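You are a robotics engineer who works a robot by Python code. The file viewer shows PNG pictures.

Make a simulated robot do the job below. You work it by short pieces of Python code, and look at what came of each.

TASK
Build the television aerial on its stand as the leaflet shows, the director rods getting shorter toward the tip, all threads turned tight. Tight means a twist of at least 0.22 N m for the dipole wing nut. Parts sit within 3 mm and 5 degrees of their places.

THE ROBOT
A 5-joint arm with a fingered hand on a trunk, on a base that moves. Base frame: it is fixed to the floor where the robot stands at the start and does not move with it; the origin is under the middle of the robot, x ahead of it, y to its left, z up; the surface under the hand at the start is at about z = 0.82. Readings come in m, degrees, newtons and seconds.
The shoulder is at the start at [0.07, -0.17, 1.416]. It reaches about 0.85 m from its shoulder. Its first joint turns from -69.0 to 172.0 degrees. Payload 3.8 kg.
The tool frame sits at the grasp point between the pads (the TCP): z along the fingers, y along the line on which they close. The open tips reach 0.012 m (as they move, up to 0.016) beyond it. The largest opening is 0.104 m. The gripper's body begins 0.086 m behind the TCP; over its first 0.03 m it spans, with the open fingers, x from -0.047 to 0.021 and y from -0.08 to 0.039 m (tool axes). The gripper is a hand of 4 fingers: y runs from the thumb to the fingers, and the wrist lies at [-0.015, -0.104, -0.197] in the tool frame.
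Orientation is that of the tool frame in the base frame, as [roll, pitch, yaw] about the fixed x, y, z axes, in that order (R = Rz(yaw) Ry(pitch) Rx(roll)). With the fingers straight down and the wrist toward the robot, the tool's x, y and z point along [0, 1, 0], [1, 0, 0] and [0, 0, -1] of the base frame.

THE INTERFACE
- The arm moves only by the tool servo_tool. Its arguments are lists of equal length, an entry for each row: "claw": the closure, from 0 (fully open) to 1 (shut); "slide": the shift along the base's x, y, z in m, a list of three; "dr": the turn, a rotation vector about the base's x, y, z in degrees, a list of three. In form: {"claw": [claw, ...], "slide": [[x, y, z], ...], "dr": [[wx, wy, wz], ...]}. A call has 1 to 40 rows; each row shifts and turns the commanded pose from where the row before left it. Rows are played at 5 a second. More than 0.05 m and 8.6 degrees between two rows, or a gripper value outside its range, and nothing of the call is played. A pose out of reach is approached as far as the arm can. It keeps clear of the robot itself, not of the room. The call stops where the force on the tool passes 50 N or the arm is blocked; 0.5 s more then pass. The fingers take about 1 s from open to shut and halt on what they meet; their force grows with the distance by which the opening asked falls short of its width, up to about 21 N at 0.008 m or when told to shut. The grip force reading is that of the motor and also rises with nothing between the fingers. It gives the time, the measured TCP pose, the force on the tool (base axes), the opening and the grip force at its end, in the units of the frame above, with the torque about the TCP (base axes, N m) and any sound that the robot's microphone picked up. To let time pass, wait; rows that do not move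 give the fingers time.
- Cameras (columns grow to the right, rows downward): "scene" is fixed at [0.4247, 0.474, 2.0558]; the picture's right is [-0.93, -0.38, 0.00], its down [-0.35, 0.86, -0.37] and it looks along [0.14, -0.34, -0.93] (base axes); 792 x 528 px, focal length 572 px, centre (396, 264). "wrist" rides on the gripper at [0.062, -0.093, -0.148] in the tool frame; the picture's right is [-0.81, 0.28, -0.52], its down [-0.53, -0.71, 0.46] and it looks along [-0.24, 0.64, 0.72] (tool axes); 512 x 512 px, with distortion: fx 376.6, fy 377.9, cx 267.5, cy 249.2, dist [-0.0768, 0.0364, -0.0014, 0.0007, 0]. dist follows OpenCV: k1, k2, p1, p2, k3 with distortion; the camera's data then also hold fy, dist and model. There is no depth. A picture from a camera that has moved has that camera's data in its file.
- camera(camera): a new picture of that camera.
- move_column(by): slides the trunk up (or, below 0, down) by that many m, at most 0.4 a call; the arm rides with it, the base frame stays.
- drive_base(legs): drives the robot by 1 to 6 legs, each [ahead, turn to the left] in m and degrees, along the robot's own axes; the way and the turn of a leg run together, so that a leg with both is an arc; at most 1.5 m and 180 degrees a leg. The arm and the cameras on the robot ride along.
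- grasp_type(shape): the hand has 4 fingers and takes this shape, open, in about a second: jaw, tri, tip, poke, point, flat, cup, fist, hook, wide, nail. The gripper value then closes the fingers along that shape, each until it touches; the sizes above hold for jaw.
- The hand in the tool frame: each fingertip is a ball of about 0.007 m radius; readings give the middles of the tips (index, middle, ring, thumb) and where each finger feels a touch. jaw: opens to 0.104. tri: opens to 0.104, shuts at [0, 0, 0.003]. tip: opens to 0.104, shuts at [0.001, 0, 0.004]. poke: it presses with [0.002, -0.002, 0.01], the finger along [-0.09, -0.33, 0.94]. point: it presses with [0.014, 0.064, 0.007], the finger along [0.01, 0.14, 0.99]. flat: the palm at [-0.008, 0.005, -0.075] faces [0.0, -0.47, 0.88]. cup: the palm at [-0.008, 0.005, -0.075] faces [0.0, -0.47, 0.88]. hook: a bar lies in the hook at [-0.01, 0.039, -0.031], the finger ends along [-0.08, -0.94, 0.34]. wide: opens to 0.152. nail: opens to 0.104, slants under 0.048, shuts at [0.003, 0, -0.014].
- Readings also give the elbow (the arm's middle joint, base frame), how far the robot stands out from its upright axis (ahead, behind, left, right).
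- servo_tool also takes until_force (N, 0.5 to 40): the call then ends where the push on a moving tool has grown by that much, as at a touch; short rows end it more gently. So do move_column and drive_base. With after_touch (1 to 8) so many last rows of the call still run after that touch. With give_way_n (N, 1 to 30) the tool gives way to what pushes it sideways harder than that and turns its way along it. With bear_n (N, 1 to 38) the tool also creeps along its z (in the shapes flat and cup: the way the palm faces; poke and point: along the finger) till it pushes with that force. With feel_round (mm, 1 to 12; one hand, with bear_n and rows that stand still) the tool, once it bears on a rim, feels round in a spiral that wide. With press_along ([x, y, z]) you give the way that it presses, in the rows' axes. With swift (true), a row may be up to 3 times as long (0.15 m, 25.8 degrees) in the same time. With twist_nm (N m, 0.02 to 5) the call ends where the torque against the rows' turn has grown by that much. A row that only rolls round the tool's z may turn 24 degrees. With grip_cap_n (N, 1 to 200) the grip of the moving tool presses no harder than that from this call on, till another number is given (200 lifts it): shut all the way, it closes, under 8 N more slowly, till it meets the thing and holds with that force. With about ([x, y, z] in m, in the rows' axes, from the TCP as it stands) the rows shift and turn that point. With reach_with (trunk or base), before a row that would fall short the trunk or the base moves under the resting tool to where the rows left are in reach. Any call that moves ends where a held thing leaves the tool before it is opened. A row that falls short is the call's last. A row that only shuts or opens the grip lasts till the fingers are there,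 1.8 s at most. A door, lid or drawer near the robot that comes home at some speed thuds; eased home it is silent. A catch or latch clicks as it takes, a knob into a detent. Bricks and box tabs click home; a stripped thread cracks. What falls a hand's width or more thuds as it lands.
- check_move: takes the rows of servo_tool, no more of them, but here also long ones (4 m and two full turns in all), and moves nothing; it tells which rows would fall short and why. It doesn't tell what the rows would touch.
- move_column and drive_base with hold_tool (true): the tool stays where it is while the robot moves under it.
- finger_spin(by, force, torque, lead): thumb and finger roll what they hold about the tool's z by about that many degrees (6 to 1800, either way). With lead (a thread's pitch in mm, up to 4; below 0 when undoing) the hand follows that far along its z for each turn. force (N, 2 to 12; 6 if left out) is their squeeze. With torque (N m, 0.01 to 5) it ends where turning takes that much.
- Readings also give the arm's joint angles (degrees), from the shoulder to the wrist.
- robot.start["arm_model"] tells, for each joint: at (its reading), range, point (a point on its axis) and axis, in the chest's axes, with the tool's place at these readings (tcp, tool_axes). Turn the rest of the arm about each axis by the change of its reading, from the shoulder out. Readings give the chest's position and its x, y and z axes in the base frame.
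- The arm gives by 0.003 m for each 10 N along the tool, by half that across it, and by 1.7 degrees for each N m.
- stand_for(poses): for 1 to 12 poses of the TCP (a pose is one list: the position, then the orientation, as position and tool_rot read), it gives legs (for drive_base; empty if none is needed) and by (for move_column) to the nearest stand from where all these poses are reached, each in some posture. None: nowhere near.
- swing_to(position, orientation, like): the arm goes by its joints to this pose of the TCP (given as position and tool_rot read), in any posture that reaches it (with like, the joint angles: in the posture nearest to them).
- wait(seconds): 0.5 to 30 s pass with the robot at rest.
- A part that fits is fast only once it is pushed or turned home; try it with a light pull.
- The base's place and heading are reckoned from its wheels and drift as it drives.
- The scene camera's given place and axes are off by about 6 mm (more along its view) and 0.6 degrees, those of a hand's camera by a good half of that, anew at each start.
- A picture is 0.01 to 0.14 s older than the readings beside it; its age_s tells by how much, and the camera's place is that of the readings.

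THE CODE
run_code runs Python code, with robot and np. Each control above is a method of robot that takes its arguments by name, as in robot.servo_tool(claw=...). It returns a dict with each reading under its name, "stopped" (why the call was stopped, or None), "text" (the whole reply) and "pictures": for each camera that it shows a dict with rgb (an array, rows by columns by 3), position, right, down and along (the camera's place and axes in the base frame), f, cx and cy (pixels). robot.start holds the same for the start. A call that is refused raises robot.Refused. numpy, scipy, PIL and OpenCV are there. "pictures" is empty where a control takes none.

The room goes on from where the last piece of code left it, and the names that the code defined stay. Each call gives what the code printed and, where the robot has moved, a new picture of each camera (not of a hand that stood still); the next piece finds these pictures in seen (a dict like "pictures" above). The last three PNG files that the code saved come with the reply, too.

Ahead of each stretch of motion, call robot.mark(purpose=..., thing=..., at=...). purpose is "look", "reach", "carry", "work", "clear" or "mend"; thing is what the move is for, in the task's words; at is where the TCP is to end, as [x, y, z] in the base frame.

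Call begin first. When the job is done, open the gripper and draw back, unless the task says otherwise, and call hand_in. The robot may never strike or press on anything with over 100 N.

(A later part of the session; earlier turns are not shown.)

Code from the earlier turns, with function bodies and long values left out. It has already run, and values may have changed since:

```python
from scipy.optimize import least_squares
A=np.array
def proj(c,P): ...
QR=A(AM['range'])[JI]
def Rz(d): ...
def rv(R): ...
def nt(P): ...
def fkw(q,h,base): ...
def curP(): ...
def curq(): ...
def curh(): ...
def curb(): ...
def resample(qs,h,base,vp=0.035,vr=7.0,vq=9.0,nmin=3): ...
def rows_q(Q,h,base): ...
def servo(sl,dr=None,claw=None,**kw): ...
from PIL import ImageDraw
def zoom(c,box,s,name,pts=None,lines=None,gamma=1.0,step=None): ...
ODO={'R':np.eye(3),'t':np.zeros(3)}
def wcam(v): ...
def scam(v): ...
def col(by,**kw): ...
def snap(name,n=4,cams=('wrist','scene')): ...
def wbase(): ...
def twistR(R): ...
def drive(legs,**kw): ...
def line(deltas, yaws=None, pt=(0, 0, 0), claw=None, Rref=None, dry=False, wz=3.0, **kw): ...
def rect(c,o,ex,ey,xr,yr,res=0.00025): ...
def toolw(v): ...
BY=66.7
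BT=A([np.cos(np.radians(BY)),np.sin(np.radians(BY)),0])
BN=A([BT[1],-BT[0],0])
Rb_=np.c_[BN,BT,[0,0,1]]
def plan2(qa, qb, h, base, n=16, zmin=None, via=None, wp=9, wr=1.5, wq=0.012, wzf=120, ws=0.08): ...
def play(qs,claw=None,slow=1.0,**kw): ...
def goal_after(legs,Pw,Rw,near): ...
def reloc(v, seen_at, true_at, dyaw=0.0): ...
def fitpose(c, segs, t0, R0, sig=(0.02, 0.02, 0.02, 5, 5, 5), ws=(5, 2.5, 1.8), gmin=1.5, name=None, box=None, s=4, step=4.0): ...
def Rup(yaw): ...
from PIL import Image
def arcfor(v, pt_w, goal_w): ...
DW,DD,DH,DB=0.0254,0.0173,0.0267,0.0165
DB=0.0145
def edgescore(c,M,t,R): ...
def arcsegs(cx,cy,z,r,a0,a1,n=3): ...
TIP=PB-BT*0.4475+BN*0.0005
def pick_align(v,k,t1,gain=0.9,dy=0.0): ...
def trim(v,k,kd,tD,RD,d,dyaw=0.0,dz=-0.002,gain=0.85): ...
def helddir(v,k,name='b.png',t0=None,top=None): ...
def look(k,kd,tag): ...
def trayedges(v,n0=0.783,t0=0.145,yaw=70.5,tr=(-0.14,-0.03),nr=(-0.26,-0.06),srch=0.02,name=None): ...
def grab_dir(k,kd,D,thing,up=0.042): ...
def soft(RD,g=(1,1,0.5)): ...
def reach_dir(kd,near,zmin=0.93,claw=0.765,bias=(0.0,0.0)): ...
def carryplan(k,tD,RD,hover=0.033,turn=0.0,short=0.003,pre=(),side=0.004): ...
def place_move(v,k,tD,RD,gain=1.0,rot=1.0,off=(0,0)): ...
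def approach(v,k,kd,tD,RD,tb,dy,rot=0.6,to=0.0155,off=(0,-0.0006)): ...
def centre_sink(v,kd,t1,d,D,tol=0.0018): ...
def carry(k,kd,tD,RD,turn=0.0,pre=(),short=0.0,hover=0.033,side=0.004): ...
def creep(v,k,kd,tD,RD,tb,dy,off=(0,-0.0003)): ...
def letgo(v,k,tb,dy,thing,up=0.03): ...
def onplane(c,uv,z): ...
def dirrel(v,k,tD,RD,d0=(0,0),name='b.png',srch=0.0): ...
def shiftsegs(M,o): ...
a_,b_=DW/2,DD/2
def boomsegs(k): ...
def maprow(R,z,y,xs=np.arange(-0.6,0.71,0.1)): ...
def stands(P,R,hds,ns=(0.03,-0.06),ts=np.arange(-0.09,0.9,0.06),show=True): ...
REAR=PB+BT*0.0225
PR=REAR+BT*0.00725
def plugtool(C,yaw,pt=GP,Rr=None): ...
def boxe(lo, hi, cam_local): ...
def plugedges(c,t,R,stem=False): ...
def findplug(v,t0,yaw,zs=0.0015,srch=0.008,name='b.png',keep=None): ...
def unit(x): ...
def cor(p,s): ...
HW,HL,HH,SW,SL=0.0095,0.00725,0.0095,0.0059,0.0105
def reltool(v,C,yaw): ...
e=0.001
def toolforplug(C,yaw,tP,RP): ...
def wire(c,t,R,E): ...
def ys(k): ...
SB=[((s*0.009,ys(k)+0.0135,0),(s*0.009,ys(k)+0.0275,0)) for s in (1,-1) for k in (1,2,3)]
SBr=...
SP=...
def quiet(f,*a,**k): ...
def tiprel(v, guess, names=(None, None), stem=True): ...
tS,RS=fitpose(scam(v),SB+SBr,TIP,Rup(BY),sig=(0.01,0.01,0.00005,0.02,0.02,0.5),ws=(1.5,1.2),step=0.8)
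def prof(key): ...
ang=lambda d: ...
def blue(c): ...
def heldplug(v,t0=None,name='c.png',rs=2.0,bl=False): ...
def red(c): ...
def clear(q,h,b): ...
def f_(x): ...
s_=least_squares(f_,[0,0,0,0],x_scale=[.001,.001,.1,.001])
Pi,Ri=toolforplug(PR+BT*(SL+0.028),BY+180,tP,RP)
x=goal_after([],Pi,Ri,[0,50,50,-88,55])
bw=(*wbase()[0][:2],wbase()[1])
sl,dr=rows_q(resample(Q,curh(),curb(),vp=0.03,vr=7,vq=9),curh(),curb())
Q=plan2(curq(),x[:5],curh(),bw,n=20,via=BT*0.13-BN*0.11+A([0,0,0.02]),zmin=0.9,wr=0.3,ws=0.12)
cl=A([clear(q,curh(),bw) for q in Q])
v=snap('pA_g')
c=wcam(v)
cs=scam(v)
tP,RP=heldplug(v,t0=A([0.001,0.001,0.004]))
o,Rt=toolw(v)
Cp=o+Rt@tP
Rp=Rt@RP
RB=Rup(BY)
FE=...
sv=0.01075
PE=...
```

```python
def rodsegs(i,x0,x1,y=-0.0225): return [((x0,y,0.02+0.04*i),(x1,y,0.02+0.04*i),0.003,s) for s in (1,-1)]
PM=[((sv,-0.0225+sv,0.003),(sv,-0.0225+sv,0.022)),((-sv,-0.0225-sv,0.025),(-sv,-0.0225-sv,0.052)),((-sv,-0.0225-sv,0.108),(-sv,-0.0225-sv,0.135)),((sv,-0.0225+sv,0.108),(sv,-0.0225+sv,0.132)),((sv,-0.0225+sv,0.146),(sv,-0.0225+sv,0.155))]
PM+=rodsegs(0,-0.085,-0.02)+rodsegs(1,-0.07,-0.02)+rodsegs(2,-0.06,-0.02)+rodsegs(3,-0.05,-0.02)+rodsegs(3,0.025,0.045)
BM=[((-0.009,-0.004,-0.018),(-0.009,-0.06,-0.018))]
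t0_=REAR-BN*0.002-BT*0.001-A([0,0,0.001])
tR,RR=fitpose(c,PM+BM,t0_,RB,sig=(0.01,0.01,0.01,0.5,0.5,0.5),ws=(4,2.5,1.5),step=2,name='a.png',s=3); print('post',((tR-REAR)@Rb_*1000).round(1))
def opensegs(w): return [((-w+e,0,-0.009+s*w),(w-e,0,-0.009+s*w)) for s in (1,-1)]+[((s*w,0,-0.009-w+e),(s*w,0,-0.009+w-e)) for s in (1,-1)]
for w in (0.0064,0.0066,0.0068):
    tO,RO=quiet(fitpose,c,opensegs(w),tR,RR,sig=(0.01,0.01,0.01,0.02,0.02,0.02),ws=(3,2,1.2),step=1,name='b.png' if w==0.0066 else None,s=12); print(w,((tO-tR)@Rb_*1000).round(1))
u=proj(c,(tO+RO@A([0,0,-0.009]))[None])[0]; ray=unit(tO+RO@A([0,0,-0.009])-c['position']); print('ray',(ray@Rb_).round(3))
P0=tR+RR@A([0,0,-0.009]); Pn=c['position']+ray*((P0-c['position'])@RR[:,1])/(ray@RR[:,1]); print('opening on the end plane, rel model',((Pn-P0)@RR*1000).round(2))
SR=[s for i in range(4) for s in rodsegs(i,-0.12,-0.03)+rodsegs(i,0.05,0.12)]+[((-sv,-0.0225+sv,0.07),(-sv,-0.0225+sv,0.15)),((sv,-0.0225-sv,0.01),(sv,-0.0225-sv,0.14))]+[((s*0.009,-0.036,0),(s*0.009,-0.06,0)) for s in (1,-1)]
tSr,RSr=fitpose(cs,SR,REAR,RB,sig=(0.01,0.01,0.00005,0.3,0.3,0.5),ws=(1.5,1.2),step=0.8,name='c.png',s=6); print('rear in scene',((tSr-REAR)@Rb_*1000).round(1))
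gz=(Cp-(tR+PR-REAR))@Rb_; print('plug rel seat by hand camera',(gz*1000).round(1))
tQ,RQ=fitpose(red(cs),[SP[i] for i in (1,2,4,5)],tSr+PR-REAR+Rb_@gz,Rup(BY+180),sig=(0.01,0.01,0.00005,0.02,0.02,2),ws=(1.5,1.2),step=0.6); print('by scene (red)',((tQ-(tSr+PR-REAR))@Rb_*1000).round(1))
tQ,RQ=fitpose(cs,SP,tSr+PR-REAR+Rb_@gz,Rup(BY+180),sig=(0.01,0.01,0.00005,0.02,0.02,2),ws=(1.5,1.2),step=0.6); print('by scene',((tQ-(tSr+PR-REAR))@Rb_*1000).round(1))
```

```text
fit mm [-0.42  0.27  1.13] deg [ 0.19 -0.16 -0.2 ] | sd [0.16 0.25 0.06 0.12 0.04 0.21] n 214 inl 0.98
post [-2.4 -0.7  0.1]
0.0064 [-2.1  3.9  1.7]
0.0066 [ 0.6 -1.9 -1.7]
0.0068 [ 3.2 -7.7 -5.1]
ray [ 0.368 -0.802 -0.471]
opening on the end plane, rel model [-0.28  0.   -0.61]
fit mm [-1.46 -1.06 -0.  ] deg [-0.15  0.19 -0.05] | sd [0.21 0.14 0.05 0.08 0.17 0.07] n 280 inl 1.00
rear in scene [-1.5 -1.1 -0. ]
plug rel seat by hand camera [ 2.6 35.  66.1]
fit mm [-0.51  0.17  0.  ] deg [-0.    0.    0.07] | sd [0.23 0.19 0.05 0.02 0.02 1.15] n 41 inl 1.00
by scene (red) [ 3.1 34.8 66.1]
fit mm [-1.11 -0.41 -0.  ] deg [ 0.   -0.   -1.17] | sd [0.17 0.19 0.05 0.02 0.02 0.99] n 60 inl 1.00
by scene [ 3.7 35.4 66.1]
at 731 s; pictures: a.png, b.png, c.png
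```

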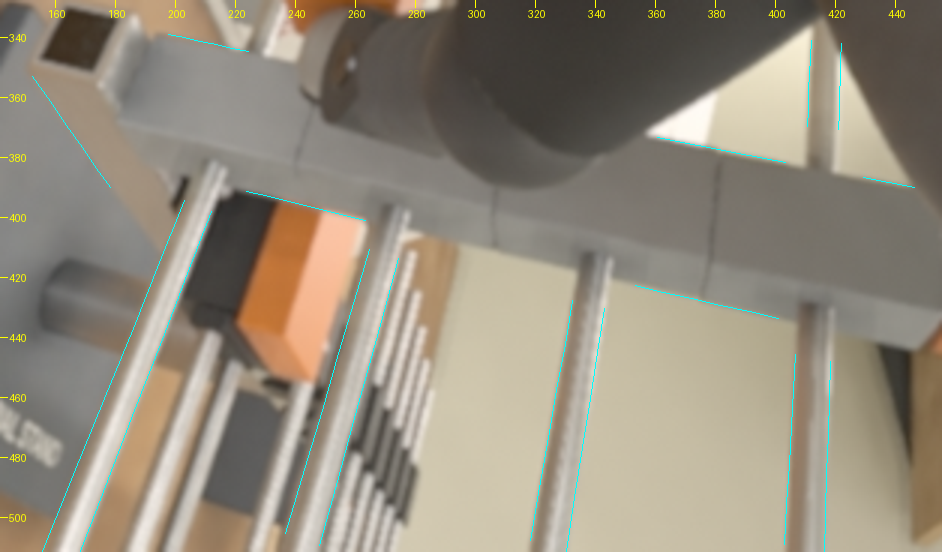

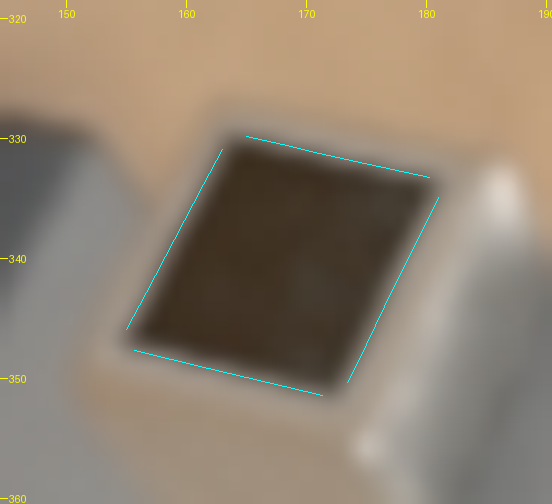

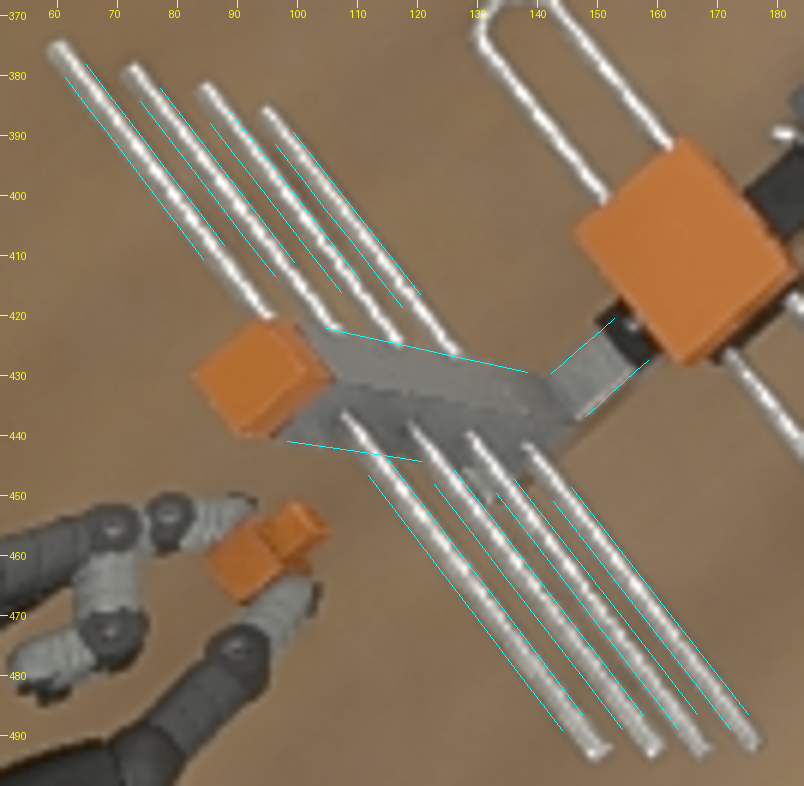

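```python
OFFO=A([-0.0003,0,-0.0005])
MASK=Image.new('L',(512,512),0); ImageDraw.Draw(MASK).polygon([(231,322),(244,286),(258,288),(262,275),(300,228),(345,172),(362,148),(420,148),(512,175),(512,448),(470,418),(440,384),(412,341),(340,388),(315,395),(288,385),(246,372),(236,350)],fill=255); MASK=np.array(MASK)>0
def visible(c,segs,t,R,piece=0.005):
    out=[]
    for s in segs:
        a,b=A(s[0]),A(s[1]); n=max(1,int(round(np.linalg.norm(b-a)/piece)))
        for i in range(n):
            p,q=a+(b-a)*i/n,a+(b-a)*(i+1)/n; U=proj(c,A([t+R@p,t+R@q])); ok=np.all((U>6)&(U<505))
            if ok and len(s)>2: ok=not any(MASK[int(np.clip(u[1]+dy_,0,511)),int(np.clip(u[0]+dx_,0,511))] for u in U for dx_ in (-6,6) for dy_ in (-3,3))
            elif ok: ok=not any(MASK[int(u[1]),int(u[0])] for u in U)
            if ok: out.append((tuple(p),tuple(q))+tuple(s[2:]))
    return out
PALL=[((sv,-0.0225+sv,0.003),(sv,-0.0225+sv,0.155)),((-sv,-0.0225-sv,0.025),(-sv,-0.0225-sv,0.155)),((-0.009,-0.002,-0.018),(-0.009,-0.08,-0.018))]+[s for i in range(4) for s in rodsegs(i,-0.1,-0.02)+rodsegs(i,0.025,0.1)]
def rearrel(v,guess,names=(None,None),scene=True):
    c=wcam(v); cs=scam(v); tP,RP=heldplug(v,t0=A([0.001,0.001,0.004]),name=names[1]); o,Rt=toolw(v); Cp=o+Rt@tP; Rp=Rt@RP
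    t0=Cp-Rb_@(A(guess)+OFFO)+(REAR-PR)
    t,R=fitpose(c,visible(c,PALL,t0,RB),t0,RB,sig=(0.003,0.0015,0.003,0.3,0.3,0.5),ws=(3,2,1.5),step=2,name=names[0],s=3)
    g=(Cp-(t+R@((PR-REAR)@Rb_+OFFO)))@Rb_; print('plug rel seat',(g*1000).round(1),'turn',(np.degrees(rv(Rp@(R@Rz(180)).T))@Rb_).round(1))
    if scene:
        for im,segs in ((red(cs),[SP[i] for i in (1,2,4,5)]),(cs,SP)):
            tQ,RQ=quiet(fitpose,im,segs,tSr+PR-REAR+Rb_@(g+OFFO),Rup(BY+180),sig=(0.01,0.01,0.00005,0.02,0.02,2),ws=(1.5,1.2),step=0.6); print('   by scene',(((tQ-(tSr+PR-REAR))@Rb_-OFFO)*1000).round(1))
    return g,Cp
g,Cp=rearrel(v,(0.003,0.035,0.0665))
g[0]+=0.0002
reloc(v,Cp,PR+Rb_@g)
a=arcfor(v,PR+Rb_@g,PR+BT*0.0150); print(a)
col(-g[2]); drive([a])
v=snap('pA_h'); g,Cp=rearrel(v,(0.0,0.015,0.0),names=('a.png','b.png'))
cs=scam(v); zoom(cs,(90,415,160,480),12,'c.png')
```

```text
plug in hand [1.6 0.7 3.9] rel pinch (plug axes) [-1.3 -0.  -1.6] turn (plug axes) [-1.   0.5 -0.3]
fit mm [-0.52  0.79 -0.02] deg [ 0.05 -0.27  0.71] | sd [0.07 0.13 0.04 0.09 0.03 0.1 ] n 495 inl 0.98
plug rel seat [ 3.6 34.2 66.5] turn [ 0.8 -0.1 -1.1]
   by scene [ 3.6 34.6 66.5]
   by scene [ 4.4 34.7 66.5]
base now [-0.0486  0.7839] 67.33
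[-0.0384  1.5769]
stop: None | P [0.9393 0.607  0.9331] nt [0.6828 0.8857 0.9331] rpy [179.8, 50.3, 64.0] F [0.5, 0.7, -0.5] T [0.0, 0.0, -0.02] gap 0.0198 gf 11.7
   q [  1.4  50.3  47.9 -87.1  53.3] h 1.4168 base [0.2417, 0.7633, 64.7] clk 732.4
    {'touch': [[-0.0004, 0.0113, 0.0037], None, None, [0.001, -0.0091, 0.0013]]}
stop: None | P [0.9255 0.5896 0.9328] nt [0.6756 0.8647 0.9328] rpy [179.9, 50.0, 65.6] F [-0.7, -0.5, -0.3] T [0.05, 0.01, 0.03] gap 0.0202 gf 10.7
   q [  1.4  50.2  48.  -87.2  53.4] h 1.4172 base [0.2241, 0.7268, 66.4] clk 733.7
    {'touch': [[-0.0005, 0.0101, 0.0028], None, None, [-0.0008, -0.0097, 0.0019]]}
   base by wheels [-0.0498  0.7429] hd 68.9 | by command [-0.0505  0.7467] hd 68.9
   plug in hand [1.7 0.7 4. ] rel pinch (plug axes) [-1.3 -0.1 -1.8] turn (plug axes) [-1.2  1.7  0.4]
fit mm [ 0.64  0.88 -0.16] deg [-0.13 -0.25  0.37] | sd [0.25 0.3  0.07 0.12 0.04 0.3 ] n 321 inl 0.99
plug rel seat [-0.6 14.1  0.2] turn [ 1.2 -1.5  1.5]
   by scene [ 0.1 14.6  0.2]
   by scene [ 0.2 14.5  0.2]
at 734 s; pictures: scene, wrist, b.png, a.png, c.png
```

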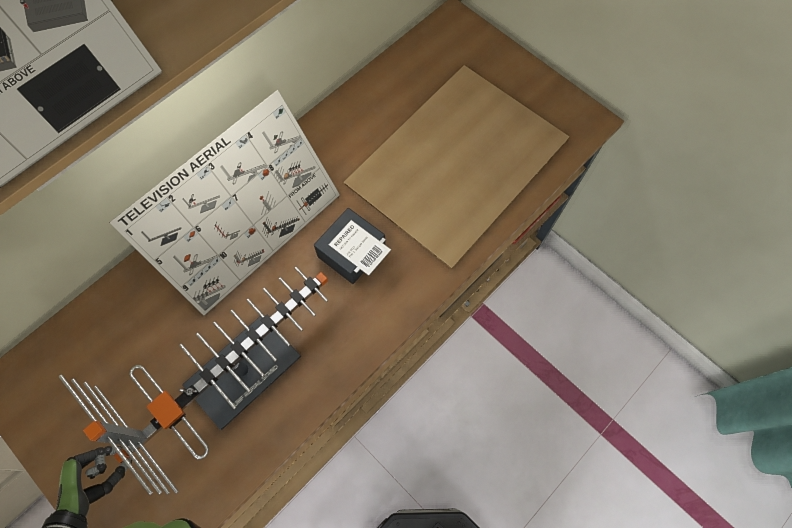

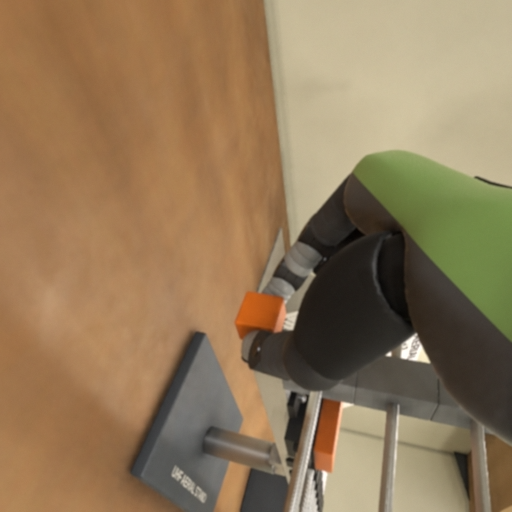

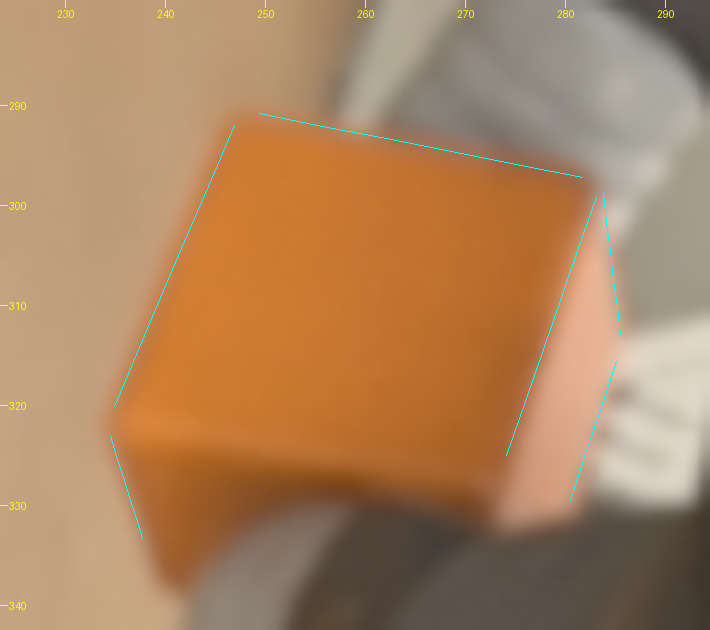

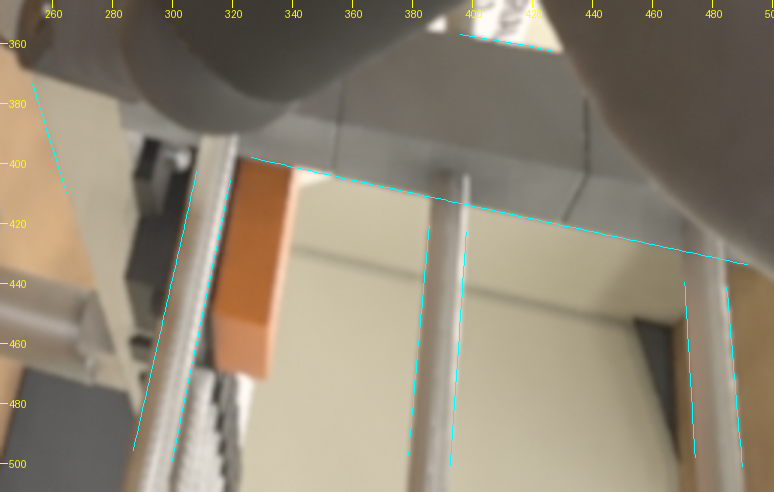

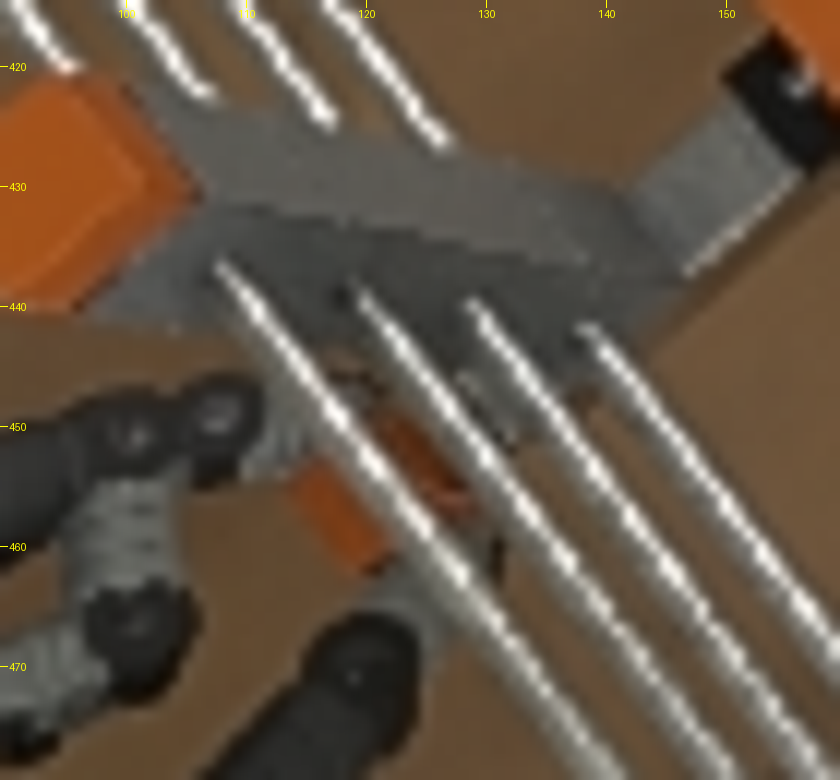

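```python
robot.mark(purpose='work',thing='rear end plug',at=(curP()-ODO['R'].T@BT*0.0135).tolist())
r=drive([[-0.008,0]],until_force=5); F=ODO['R']@A(r['contact_force']); print('force, boom axes',(F@Rb_).round(1))
v=snap('pA_i'); g,Cp=rearrel(v,(0.0,0.007,0.0),names=(None,'b.png'))
```

```text
stop: None | P [0.924  0.5848 0.9331] nt [0.6758 0.8597 0.9331] rpy [180.0, 50.2, 65.7] F [1.1, 0.0, 0.5] T [0.0, -0.02, -0.02] gap 0.0202 gf 11.6
   q [  1.4  50.3  48.  -87.2  53.3] h 1.4171 base [0.224, 0.7195, 66.3] clk 734.6
    {'touch': [[0.0011, 0.0097, 0.0035], None, None, [0.0001, -0.0102, 0.0022]]}
   base by wheels [-0.051   0.7433] hd 68.9 | by command [-0.0508  0.7387] hd 68.9
force, boom axes [1.  0.5 0.5]
   plug in hand [1.8 0.8 4. ] rel pinch (plug axes) [-0.7  0.6 -1.9] turn (plug axes) [-0.8  2.4 -0. ]
fit mm [-0.15 -1.32 -0.44] deg [-0.25 -0.21  0.56] | sd [0.28 0.32 0.07 0.12 0.05 0.33] n 308 inl 0.99
plug rel seat [0.2 8.4 0.5] turn [ 0.9 -2.2  1. ]
   by scene [0.4 7.3 0.5]
   by scene [0.5 6.7 0.5]
at 735 s; pictures: scene, wrist, b.png
```

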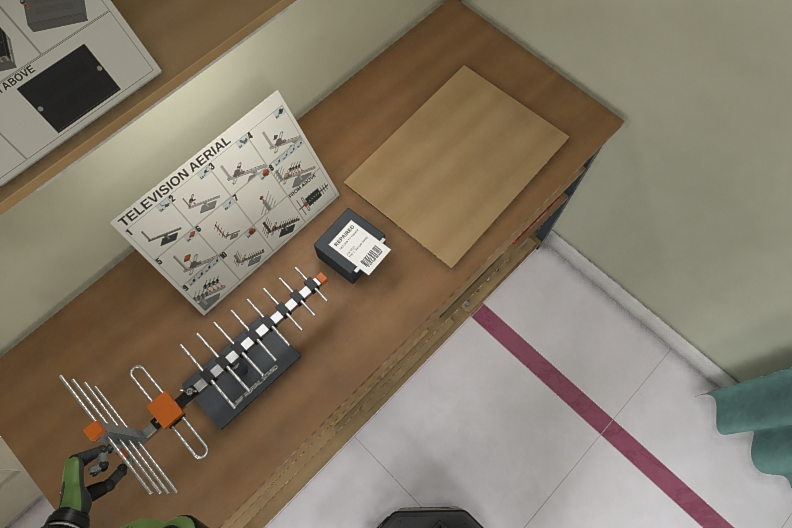

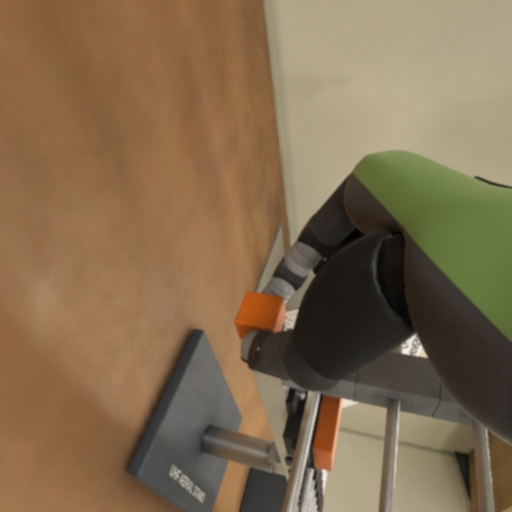

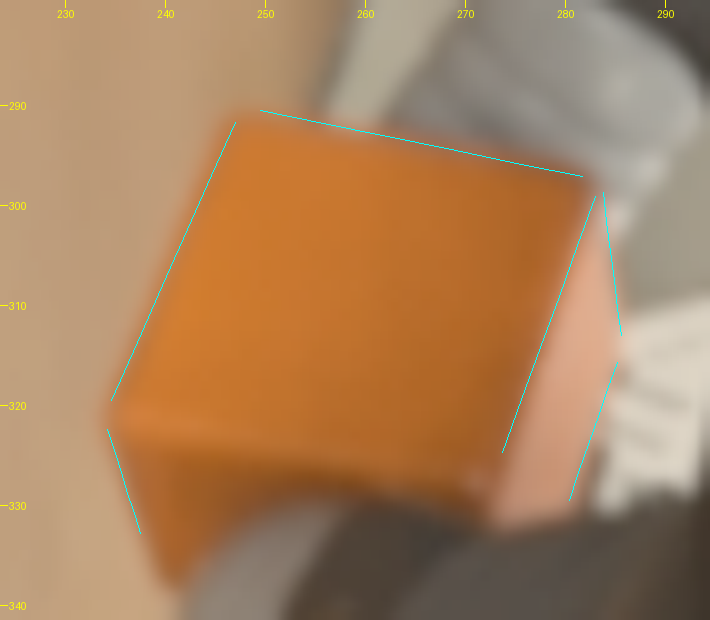

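```python
r=drive([[-0.0145,0]],until_force=11); F=ODO['R']@A(r['contact_force']); print('force, boom axes',(F@Rb_).round(1))
v=snap('pA_j'); g,Cp=rearrel(v,(0.0,0.002,0.0),names=('a.png','b.png'))
tS2,_=fitpose(scam(v),SB+SBr,TIP,Rup(BY),sig=(0.01,0.01,0.00005,0.02,0.02,0.5),ws=(1.5,1.2),step=0.8)
```

```text
stop: stopped in leg 1: the force on the tool changed by as much as was asked; the commanded pose now lies on the row's line, as far along as the tool got | P [0.9218 0.5801 0.9351] nt [0.6753 0.8545 0.9351] rpy [-179.9, 49.5, 66.2] F [0.3, 1.6, -0.2] T [0.01, 0.0, -0.02] gap 0.0198 gf 10.9
   q [  2.1  50.3  48.2 -87.1  53.1] h 1.4179 base [0.2184, 0.7099, 66.1] clk 736.7
    {'touch': [[0.0009, 0.0101, 0.0024], None, None, [0.0009, -0.0099, 0.0023]], 'stopped in leg 1': "the force on the tool changed by as much as was asked; the commanded pose now lies on the row's line, as far along as the tool got"}
   base by wheels [-0.0508  0.7258] hd 69.0 | by command [-0.0512  0.7242] hd 68.9
force, boom axes [-0.4  1.6 -0.2]
   plug in hand [2.4 1.9 4.5] rel pinch (plug axes) [-2.  -0.3 -2.2] turn (plug axes) [-1.3  1.7  0.7]
fit mm [-1.39 -1.24 -0.53] deg [ 0.13 -0.14  0.61] | sd [0.3  0.34 0.08 0.13 0.05 0.33] n 310 inl 0.97
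plug rel seat [1.4 3.2 0.5] turn [ 1.8 -1.5  1.9]
   by scene [0.5 1.5 0.5]
   by scene [1.  3.7 0.5]
fit mm [-0.5  -1.32 -0.  ] deg [-0.   -0.   -0.18] | sd [0.25 0.11 0.05 0.02 0.02 0.14] n 216 inl 1.00
at 737 s; pictures: scene, wrist, b.png, a.png
```

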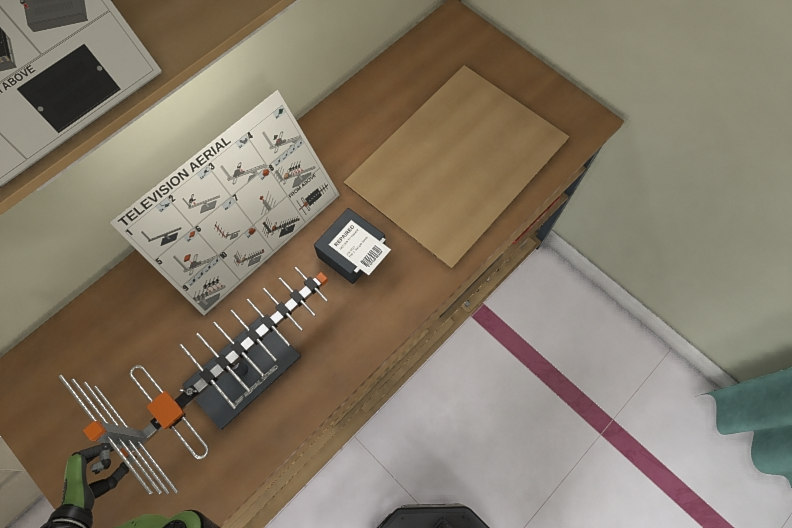

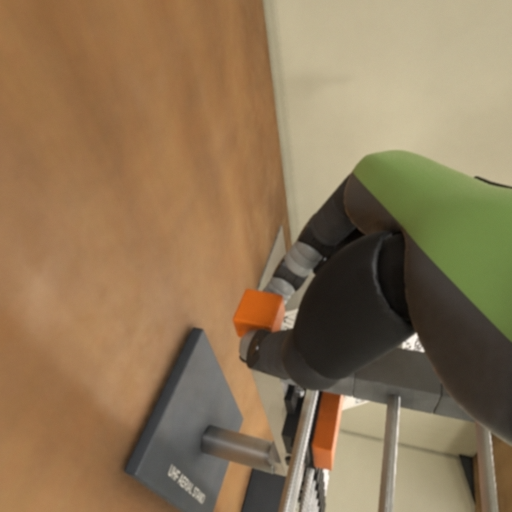

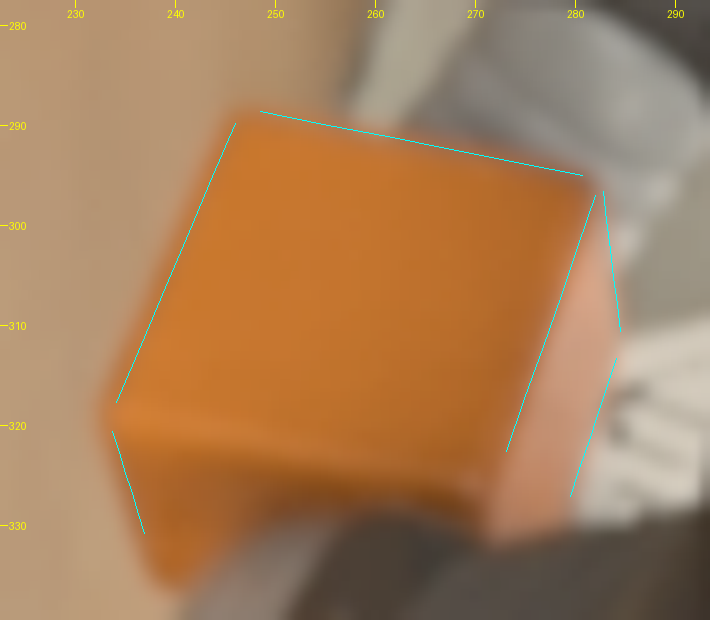

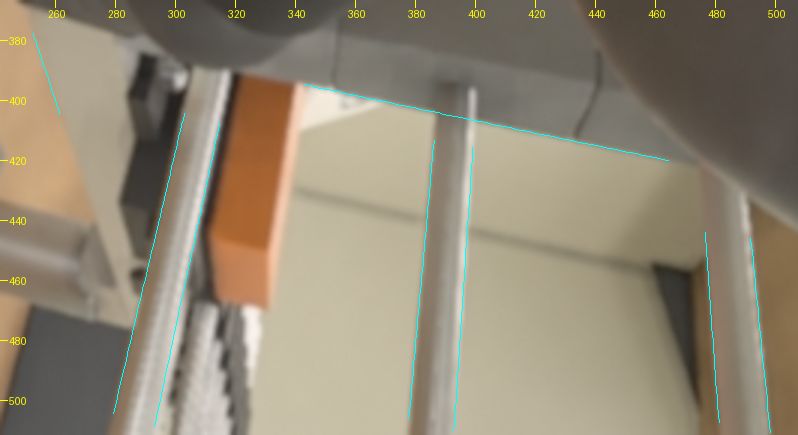

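```python
print(r['text'].split('\n')[-3:])
servo([[0,0,0]],claw=[1],grip_cap_n=16)
r=drive([[-0.013,0]],until_force=13); F=ODO['R']@A(r['contact_force']); print('force, boom axes',(F@Rb_).round(1))
v=snap('pA_k'); g,Cp=rearrel(v,(0.0,0.002,0.0),names=('a.png','b.png'))
tS2,_=fitpose(scam(v),SB+SBr,TIP,Rup(BY),sig=(0.01,0.01,0.00005,0.02,0.02,0.5),ws=(1.5,1.2),step=0.8)
```

```text
['chest position: [0.2187, 0.7091, 1.4179]', 'chest axes: [[0.3994, 0.9168, -0.0002], [-0.9168, 0.3994, 0.0003], [0.0003, 0.0001, 1.0]]', "stopped in leg 1: the force on the tool changed by as much as was asked; the commanded pose now lies on the row's line, as far along as the tool got"]
stop: None | P [0.9217 0.5803 0.935 ] nt [0.6751 0.8547 0.935 ] rpy [-179.9, 49.5, 66.2] F [-1.0, 2.2, -0.5] T [-0.06, -0.01, -0.06] gap 0.0193 gf 15.8
   q [  2.   50.3  48.2 -87.2  53.1] h 1.4179 base [0.2184, 0.7099, 66.1] clk 737.3
    {'mean force': [-0.05, 1.49, -0.32], 'touch': [[0.0007, 0.0102, 0.0027], None, None, [0.0011, -0.0099, 0.0037]], "joints allow a turn about the tool's z of": [0.0, 0.0]}
stop: stopped in leg 1: the force on the tool changed by as much as was asked; the commanded pose now lies on the row's line, as far along as the tool got | P [0.9191 0.5765 0.9365] nt [0.6739 0.8502 0.9365] rpy [179.9, 48.9, 66.4] F [0.0, 0.7, -1.1] T [-0.02, -0.03, -0.07] gap 0.0197 gf 15.5
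   q [  2.2  50.3  48.9 -87.4  53.3] h 1.417 base [0.2141, 0.6989, 66.8] clk 739.4
    {'touch': [[0.0033, 0.0101, 0.0031], None, None, [0.0018, -0.0104, 0.0037]], 'heard': 'snap', 'stopped in leg 1': "the force on the tool changed by as much as was asked; the commanded pose now lies on the row's line, as far along as the tool got"}
   base by wheels [-0.0516  0.714 ] hd 69.1 | by command [-0.0511  0.7129] hd 69.0
force, boom axes [-0.3  0.6 -1.1]
   plug in hand [1.7 2.7 4.3] rel pinch (plug axes) [-3.5  1.8 -0.2] turn (plug axes) [-3.9 -4.1  1.4]
fit mm [-1.5   4.02 -0.01] deg [ 0.33  0.22 -0.91] | sd [0.33 0.38 0.09 0.13 0.06 0.37] n 243 inl 0.99
plug rel seat [ 1.4 -2.1 -0. ] turn [4.6 3.9 4.6]
   by scene [ 0.8 -0.5 -0. ]
   by scene [ 1.7  0.2 -0. ]
fit mm [-0.5  -1.32 -0.  ] deg [-0.   -0.   -0.18] | sd [0.25 0.11 0.05 0.02 0.02 0.14] n 216 inl 1.00
at 739 s; pictures: scene, wrist, b.png, a.png
```

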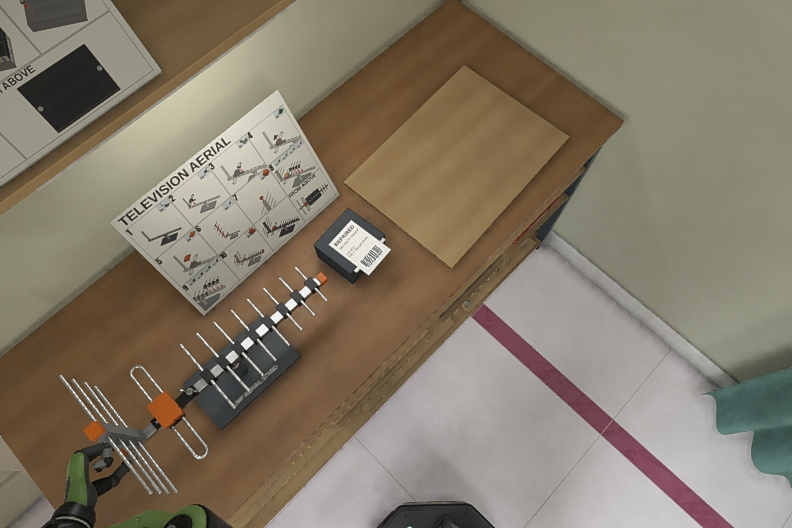

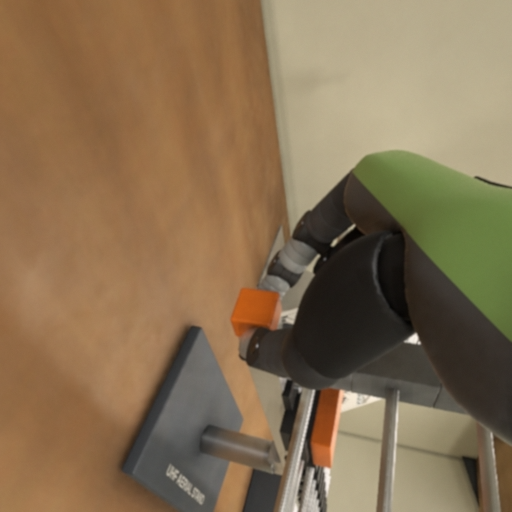

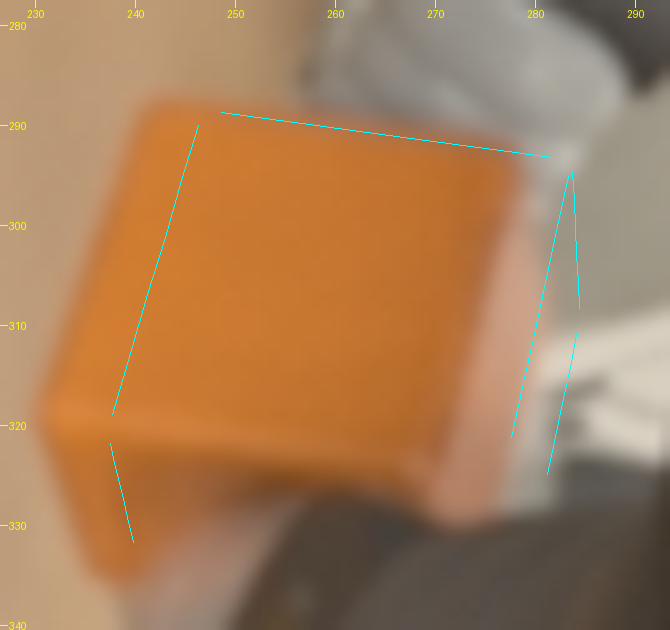

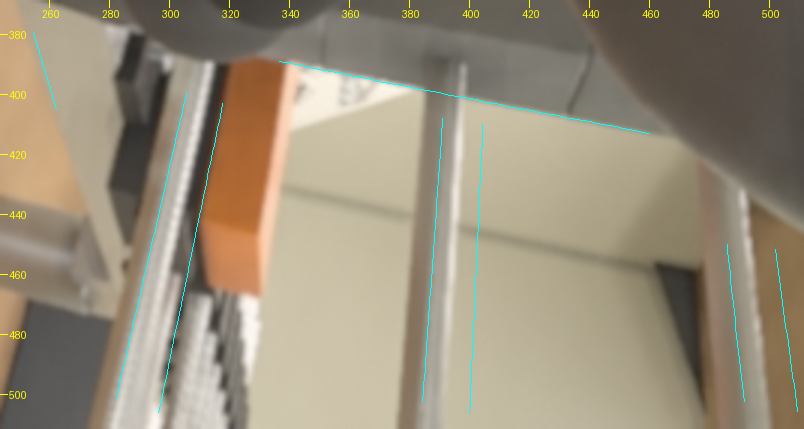

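```python
robot.mark(purpose='clear',thing='rear end plug',at=(curP()+ODO['R'].T@BT*0.06+[0,0,0.065]).tolist())
servo([[0,0,0]]*3,claw=[0.68]*3)
v=snap('pA_l')
drive([[0.06,0]]); col(0.065)
v=snap('pA_m',n=8); c=wcam(v)
zoom(c,(150,330,250,430),9,'a.png',gamma=0.8)
```

```text
stop: None | P [0.9193 0.5769 0.9367] nt [0.674  0.8507 0.9367] rpy [179.9, 49.0, 66.5] F [-0.2, 0.3, -0.1] T [0.01, 0.0, -0.02] gap 0.0359 gf 0.1
   q [  2.2  50.3  48.9 -87.4  53.2] h 1.417 base [0.2141, 0.6989, 66.8] clk 740.9
    {'mean force': [-0.11, 0.18, -0.49], "joints allow a turn about the tool's z of": [0.0, 0.0]}
stop: None | P [0.9414 0.6283 0.9355] nt [0.6777 0.9065 0.9355] rpy [179.9, 48.8, 66.5] F [0.3, -0.7, 0.1] T [0.0, -0.04, -0.02] gap 0.0359 gf 0.0
   q [  2.1  50.3  49.  -87.5  53.3] h 1.4176 base [0.2388, 0.7509, 66.8] clk 742.5
   base by wheels [-0.05   0.771] hd 69.1 | by command [-0.0504  0.7738] hd 69.1
stop: None | P [0.9423 0.628  1.0008] nt [0.6786 0.9065 1.0008] rpy [179.9, 49.1, 66.4] F [-0.3, 0.0, 0.6] T [0.0, 0.03, -0.02] gap 0.0359 gf 0.0
   q [  2.   50.3  49.1 -87.6  53.3] h 1.4824 base [0.2388, 0.7508, 66.8] clk 743.8
at 744 s; pictures: scene, wrist, a.png
```

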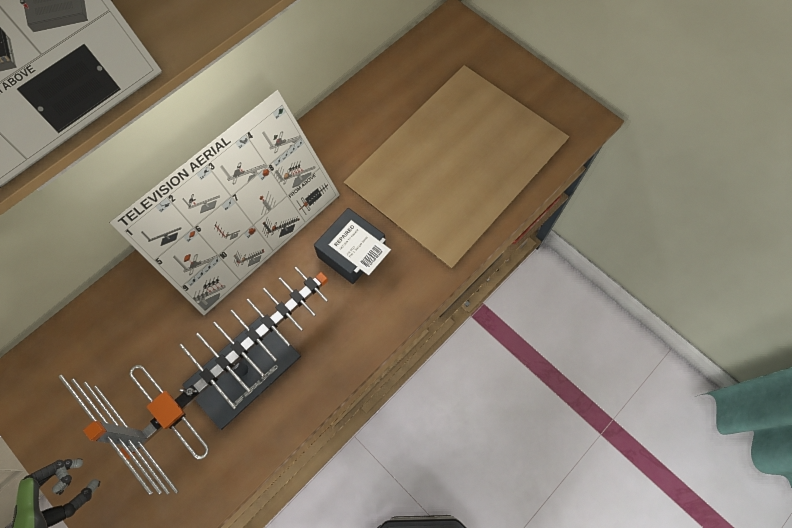

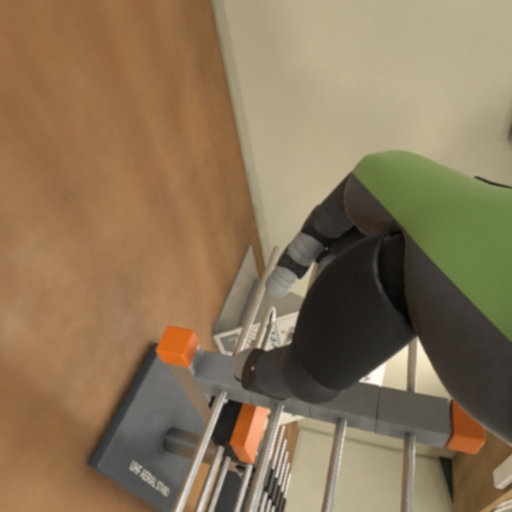

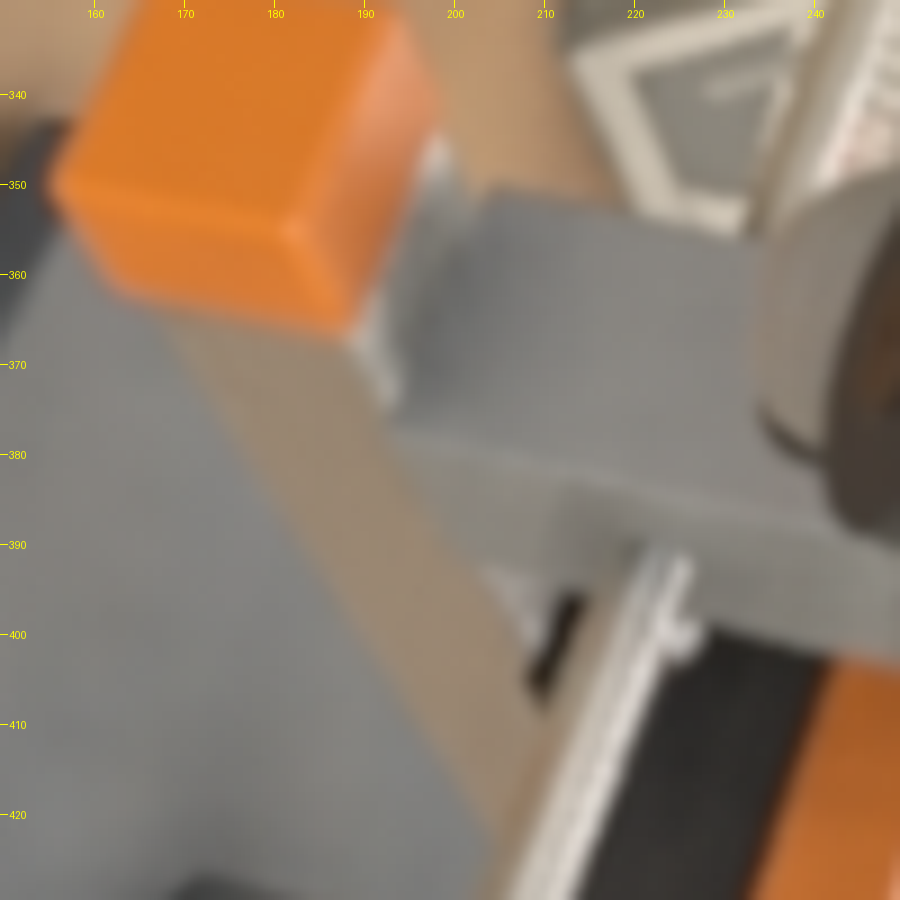

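```python
G=np.arange(-0.012,0.0121,0.001); M0=visible(c,PALL,REAR,RB,piece=0.015)
_,a1,a2=max((edgescore(c,M0,REAR+BN*x_+A([0,0,z_]),RB),x_,z_) for x_ in G for z_ in np.arange(-0.006,0.0061,0.001)); t0_=REAR+BN*a1+A([0,0,a2])
tR2,RR2=fitpose(c,[s for s in visible(c,PALL,t0_,RB) if not (s[0][0]>0 and s[0][2]<0.11 and s[0][2]>0.018)],t0_,RB,sig=(0.005,0.005,0.005,0.3,0.3,0.5),ws=(4,2.5,1.5),step=2,name='a.png',s=3)
seat=tR2+RR2@((PR-REAR)@Rb_+OFFO); Rs=RR2@Rz(180)
th_,Rh=fitpose(red(c),[m for m in plugedges(c,seat,Rs) if sum([m[0][1]<-0.007 and m[1][1]<-0.007,m[0][0]>0.009 and m[1][0]>0.009,m[0][2]>0.009 and m[1][2]>0.009])<2],seat+BT*0.001,Rs,sig=(0.0004,0.01,0.0004,3,3,3),ws=(3,2,1.5),step=1.2,name='b.png',s=10)
print('rear plug rel seat',((th_-seat)@Rb_*1000).round(1),(np.degrees(rv(Rh@Rs.T))@Rb_).round(1))
cs=scam(v); im=rect(cs,tS+A([0,0,0.0105]),BT,BN,(-0.03,0.50),(-0.15,0.15),0.0005); Image.fromarray(np.clip(im,0,255).astype(np.uint8)).save('c.png')
for k in range(1,9):
    pr=rect(cs,tS+A([0,0,0.0105]),BT,BN,(ys(k)-0.006,ys(k)+0.006),(-0.1,0.1),0.0005)[...,2].max(1); w=np.where(pr>175)[0]; print(k,round((w[-1]-w[0])*0.5,1),'mid',round((w[-1]+w[0])*0.25-100,1))
```

```text
fit mm [-0.58  2.18  0.45] deg [-0.01 -0.27  0.19] | sd [0.13 0.2  0.05 0.1  0.03 0.16] n 448 inl 0.94
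fit mm [ 0.19  0.53 -0.02] deg [ 0.36 -1.84  0.57] | sd [0.22 0.42 0.25 1.12 0.66 0.96] n 75 inl 1.00
rear plug rel seat [-0.2  0.5 -0. ] [-0.4  1.8  0.6]
1 99.0 mid 1.5
2 109.0 mid 1.5
3 119.5 mid 1.8
4 131.0 mid 1.5
5 139.5 mid 1.2
6 150.0 mid 0.5
7 159.5 mid 1.2
8 169.5 mid 0.8
at 744 s; pictures: a.png, b.png, c.png
```

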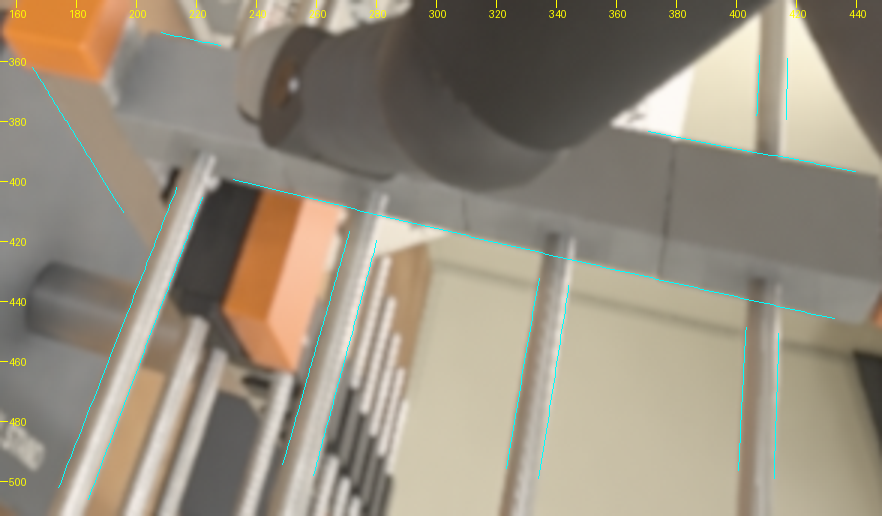

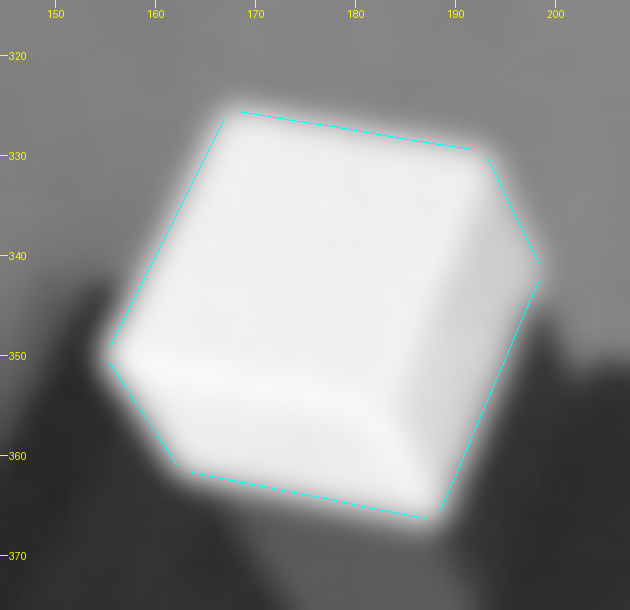

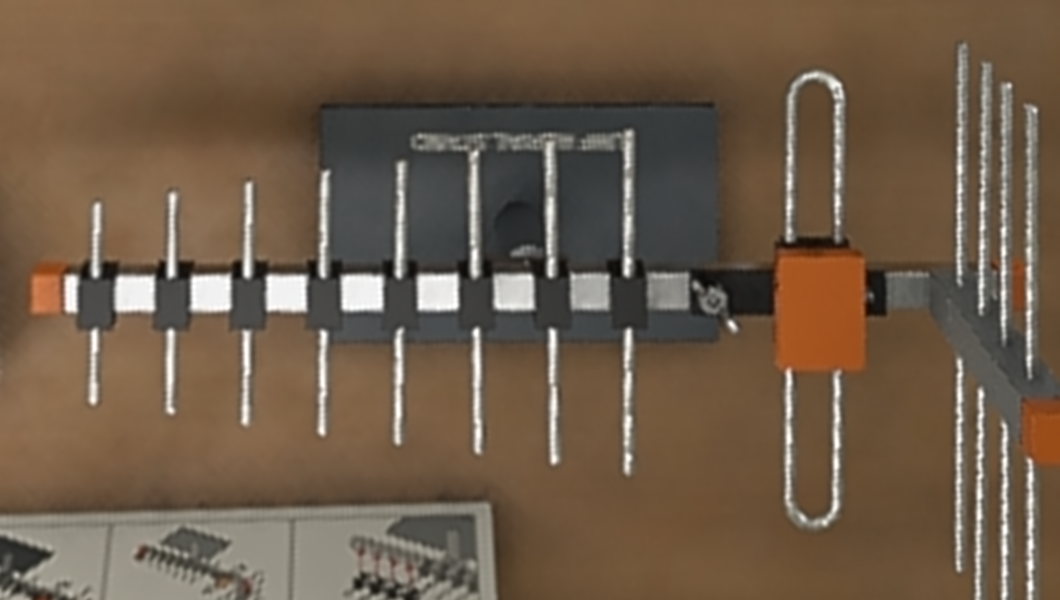

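```python
dl=ODO['R'].T@(BT*0.06-BN*0.02); ds=[dl*s for s in (0.2,0.45,0.7,0.9,1)]
Qd=line(ds,dry=True); print(Qd[-1]); bw=(*wbase()[0][:2],wbase()[1]); print([clear(q,curh(),bw) for q in Qd[[0,-1]]])
assert Qd[:,3].min()>-110
robot.mark(purpose='clear',thing='television aerial',at=(curP()+dl).tolist())
line(ds,claw=[0.55,0.4,0.25,0.1,0.0])
```

```text
yaw/lean [(np.float64(-23.6), np.float64(49.1)), (np.float64(-23.3), np.float64(48.0)), (np.float64(-22.9), np.float64(46.6)), (np.float64(-22.4), np.float64(45.1)), (np.float64(-22.1), np.float64(43.9)), (np.float64(-22.0), np.float64(43.2)), (np.float64(-22.0), np.float64(43.2))] max dq 2.1
[ 10.201   48.3086  47.8489 -87.9475  51.2821]
[(np.float64(0.069), np.float64(0.137), np.float64(0.998)), (np.float64(0.129), np.float64(0.169), np.float64(0.997))]
yaw/lean [(np.float64(-23.6), np.float64(49.1)), (np.float64(-23.3), np.float64(48.0)), (np.float64(-22.9), np.float64(46.6)), (np.float64(-22.4), np.float64(45.1)), (np.float64(-22.1), np.float64(43.9)), (np.float64(-22.0), np.float64(43.2)), (np.float64(-22.0), np.float64(43.2))] max dq 2.1
stop: None | P [0.9485 0.6913 1.0022] nt [0.6633 0.9683 1.0022] rpy [-175.7, 43.0, 69.6] F [0.0, -0.7, 0.9] T [-0.04, 0.01, 0.02] gap 0.0944 gf 0.2
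   q [ 10.4  48.3  48.  -88.3  51.3] h 1.4824 base [0.2388, 0.7508, 66.8] clk 745.3
    {"joints allow a turn about the tool's z of": [0.0, 0.0]}
at 746 s; pictures: scene, wrist
```

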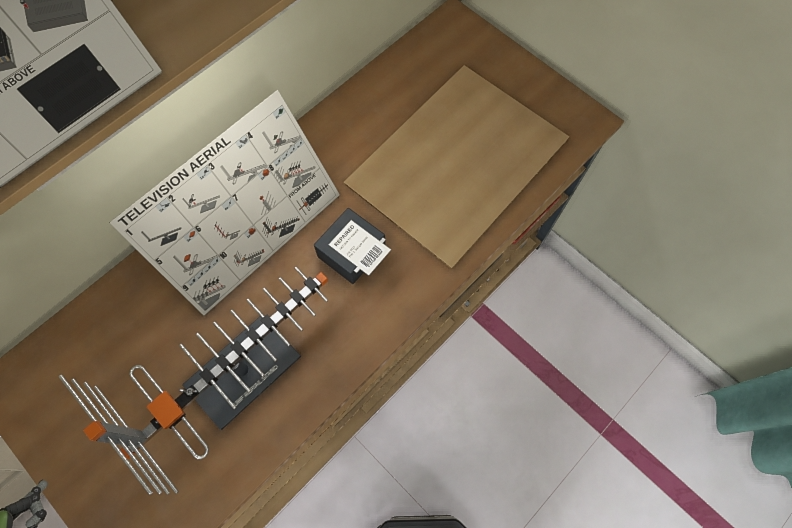

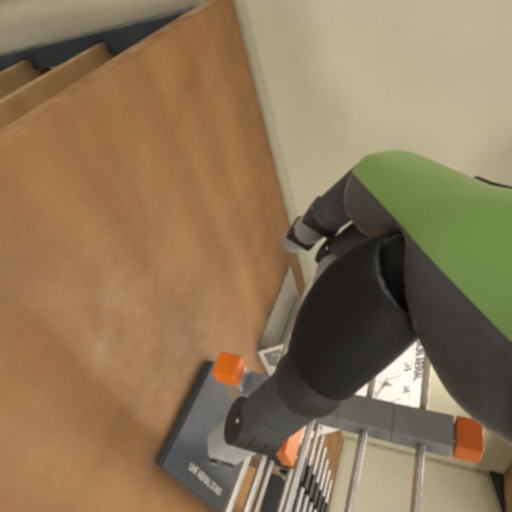

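Request:
hand_in()

```text
Handed in.
```

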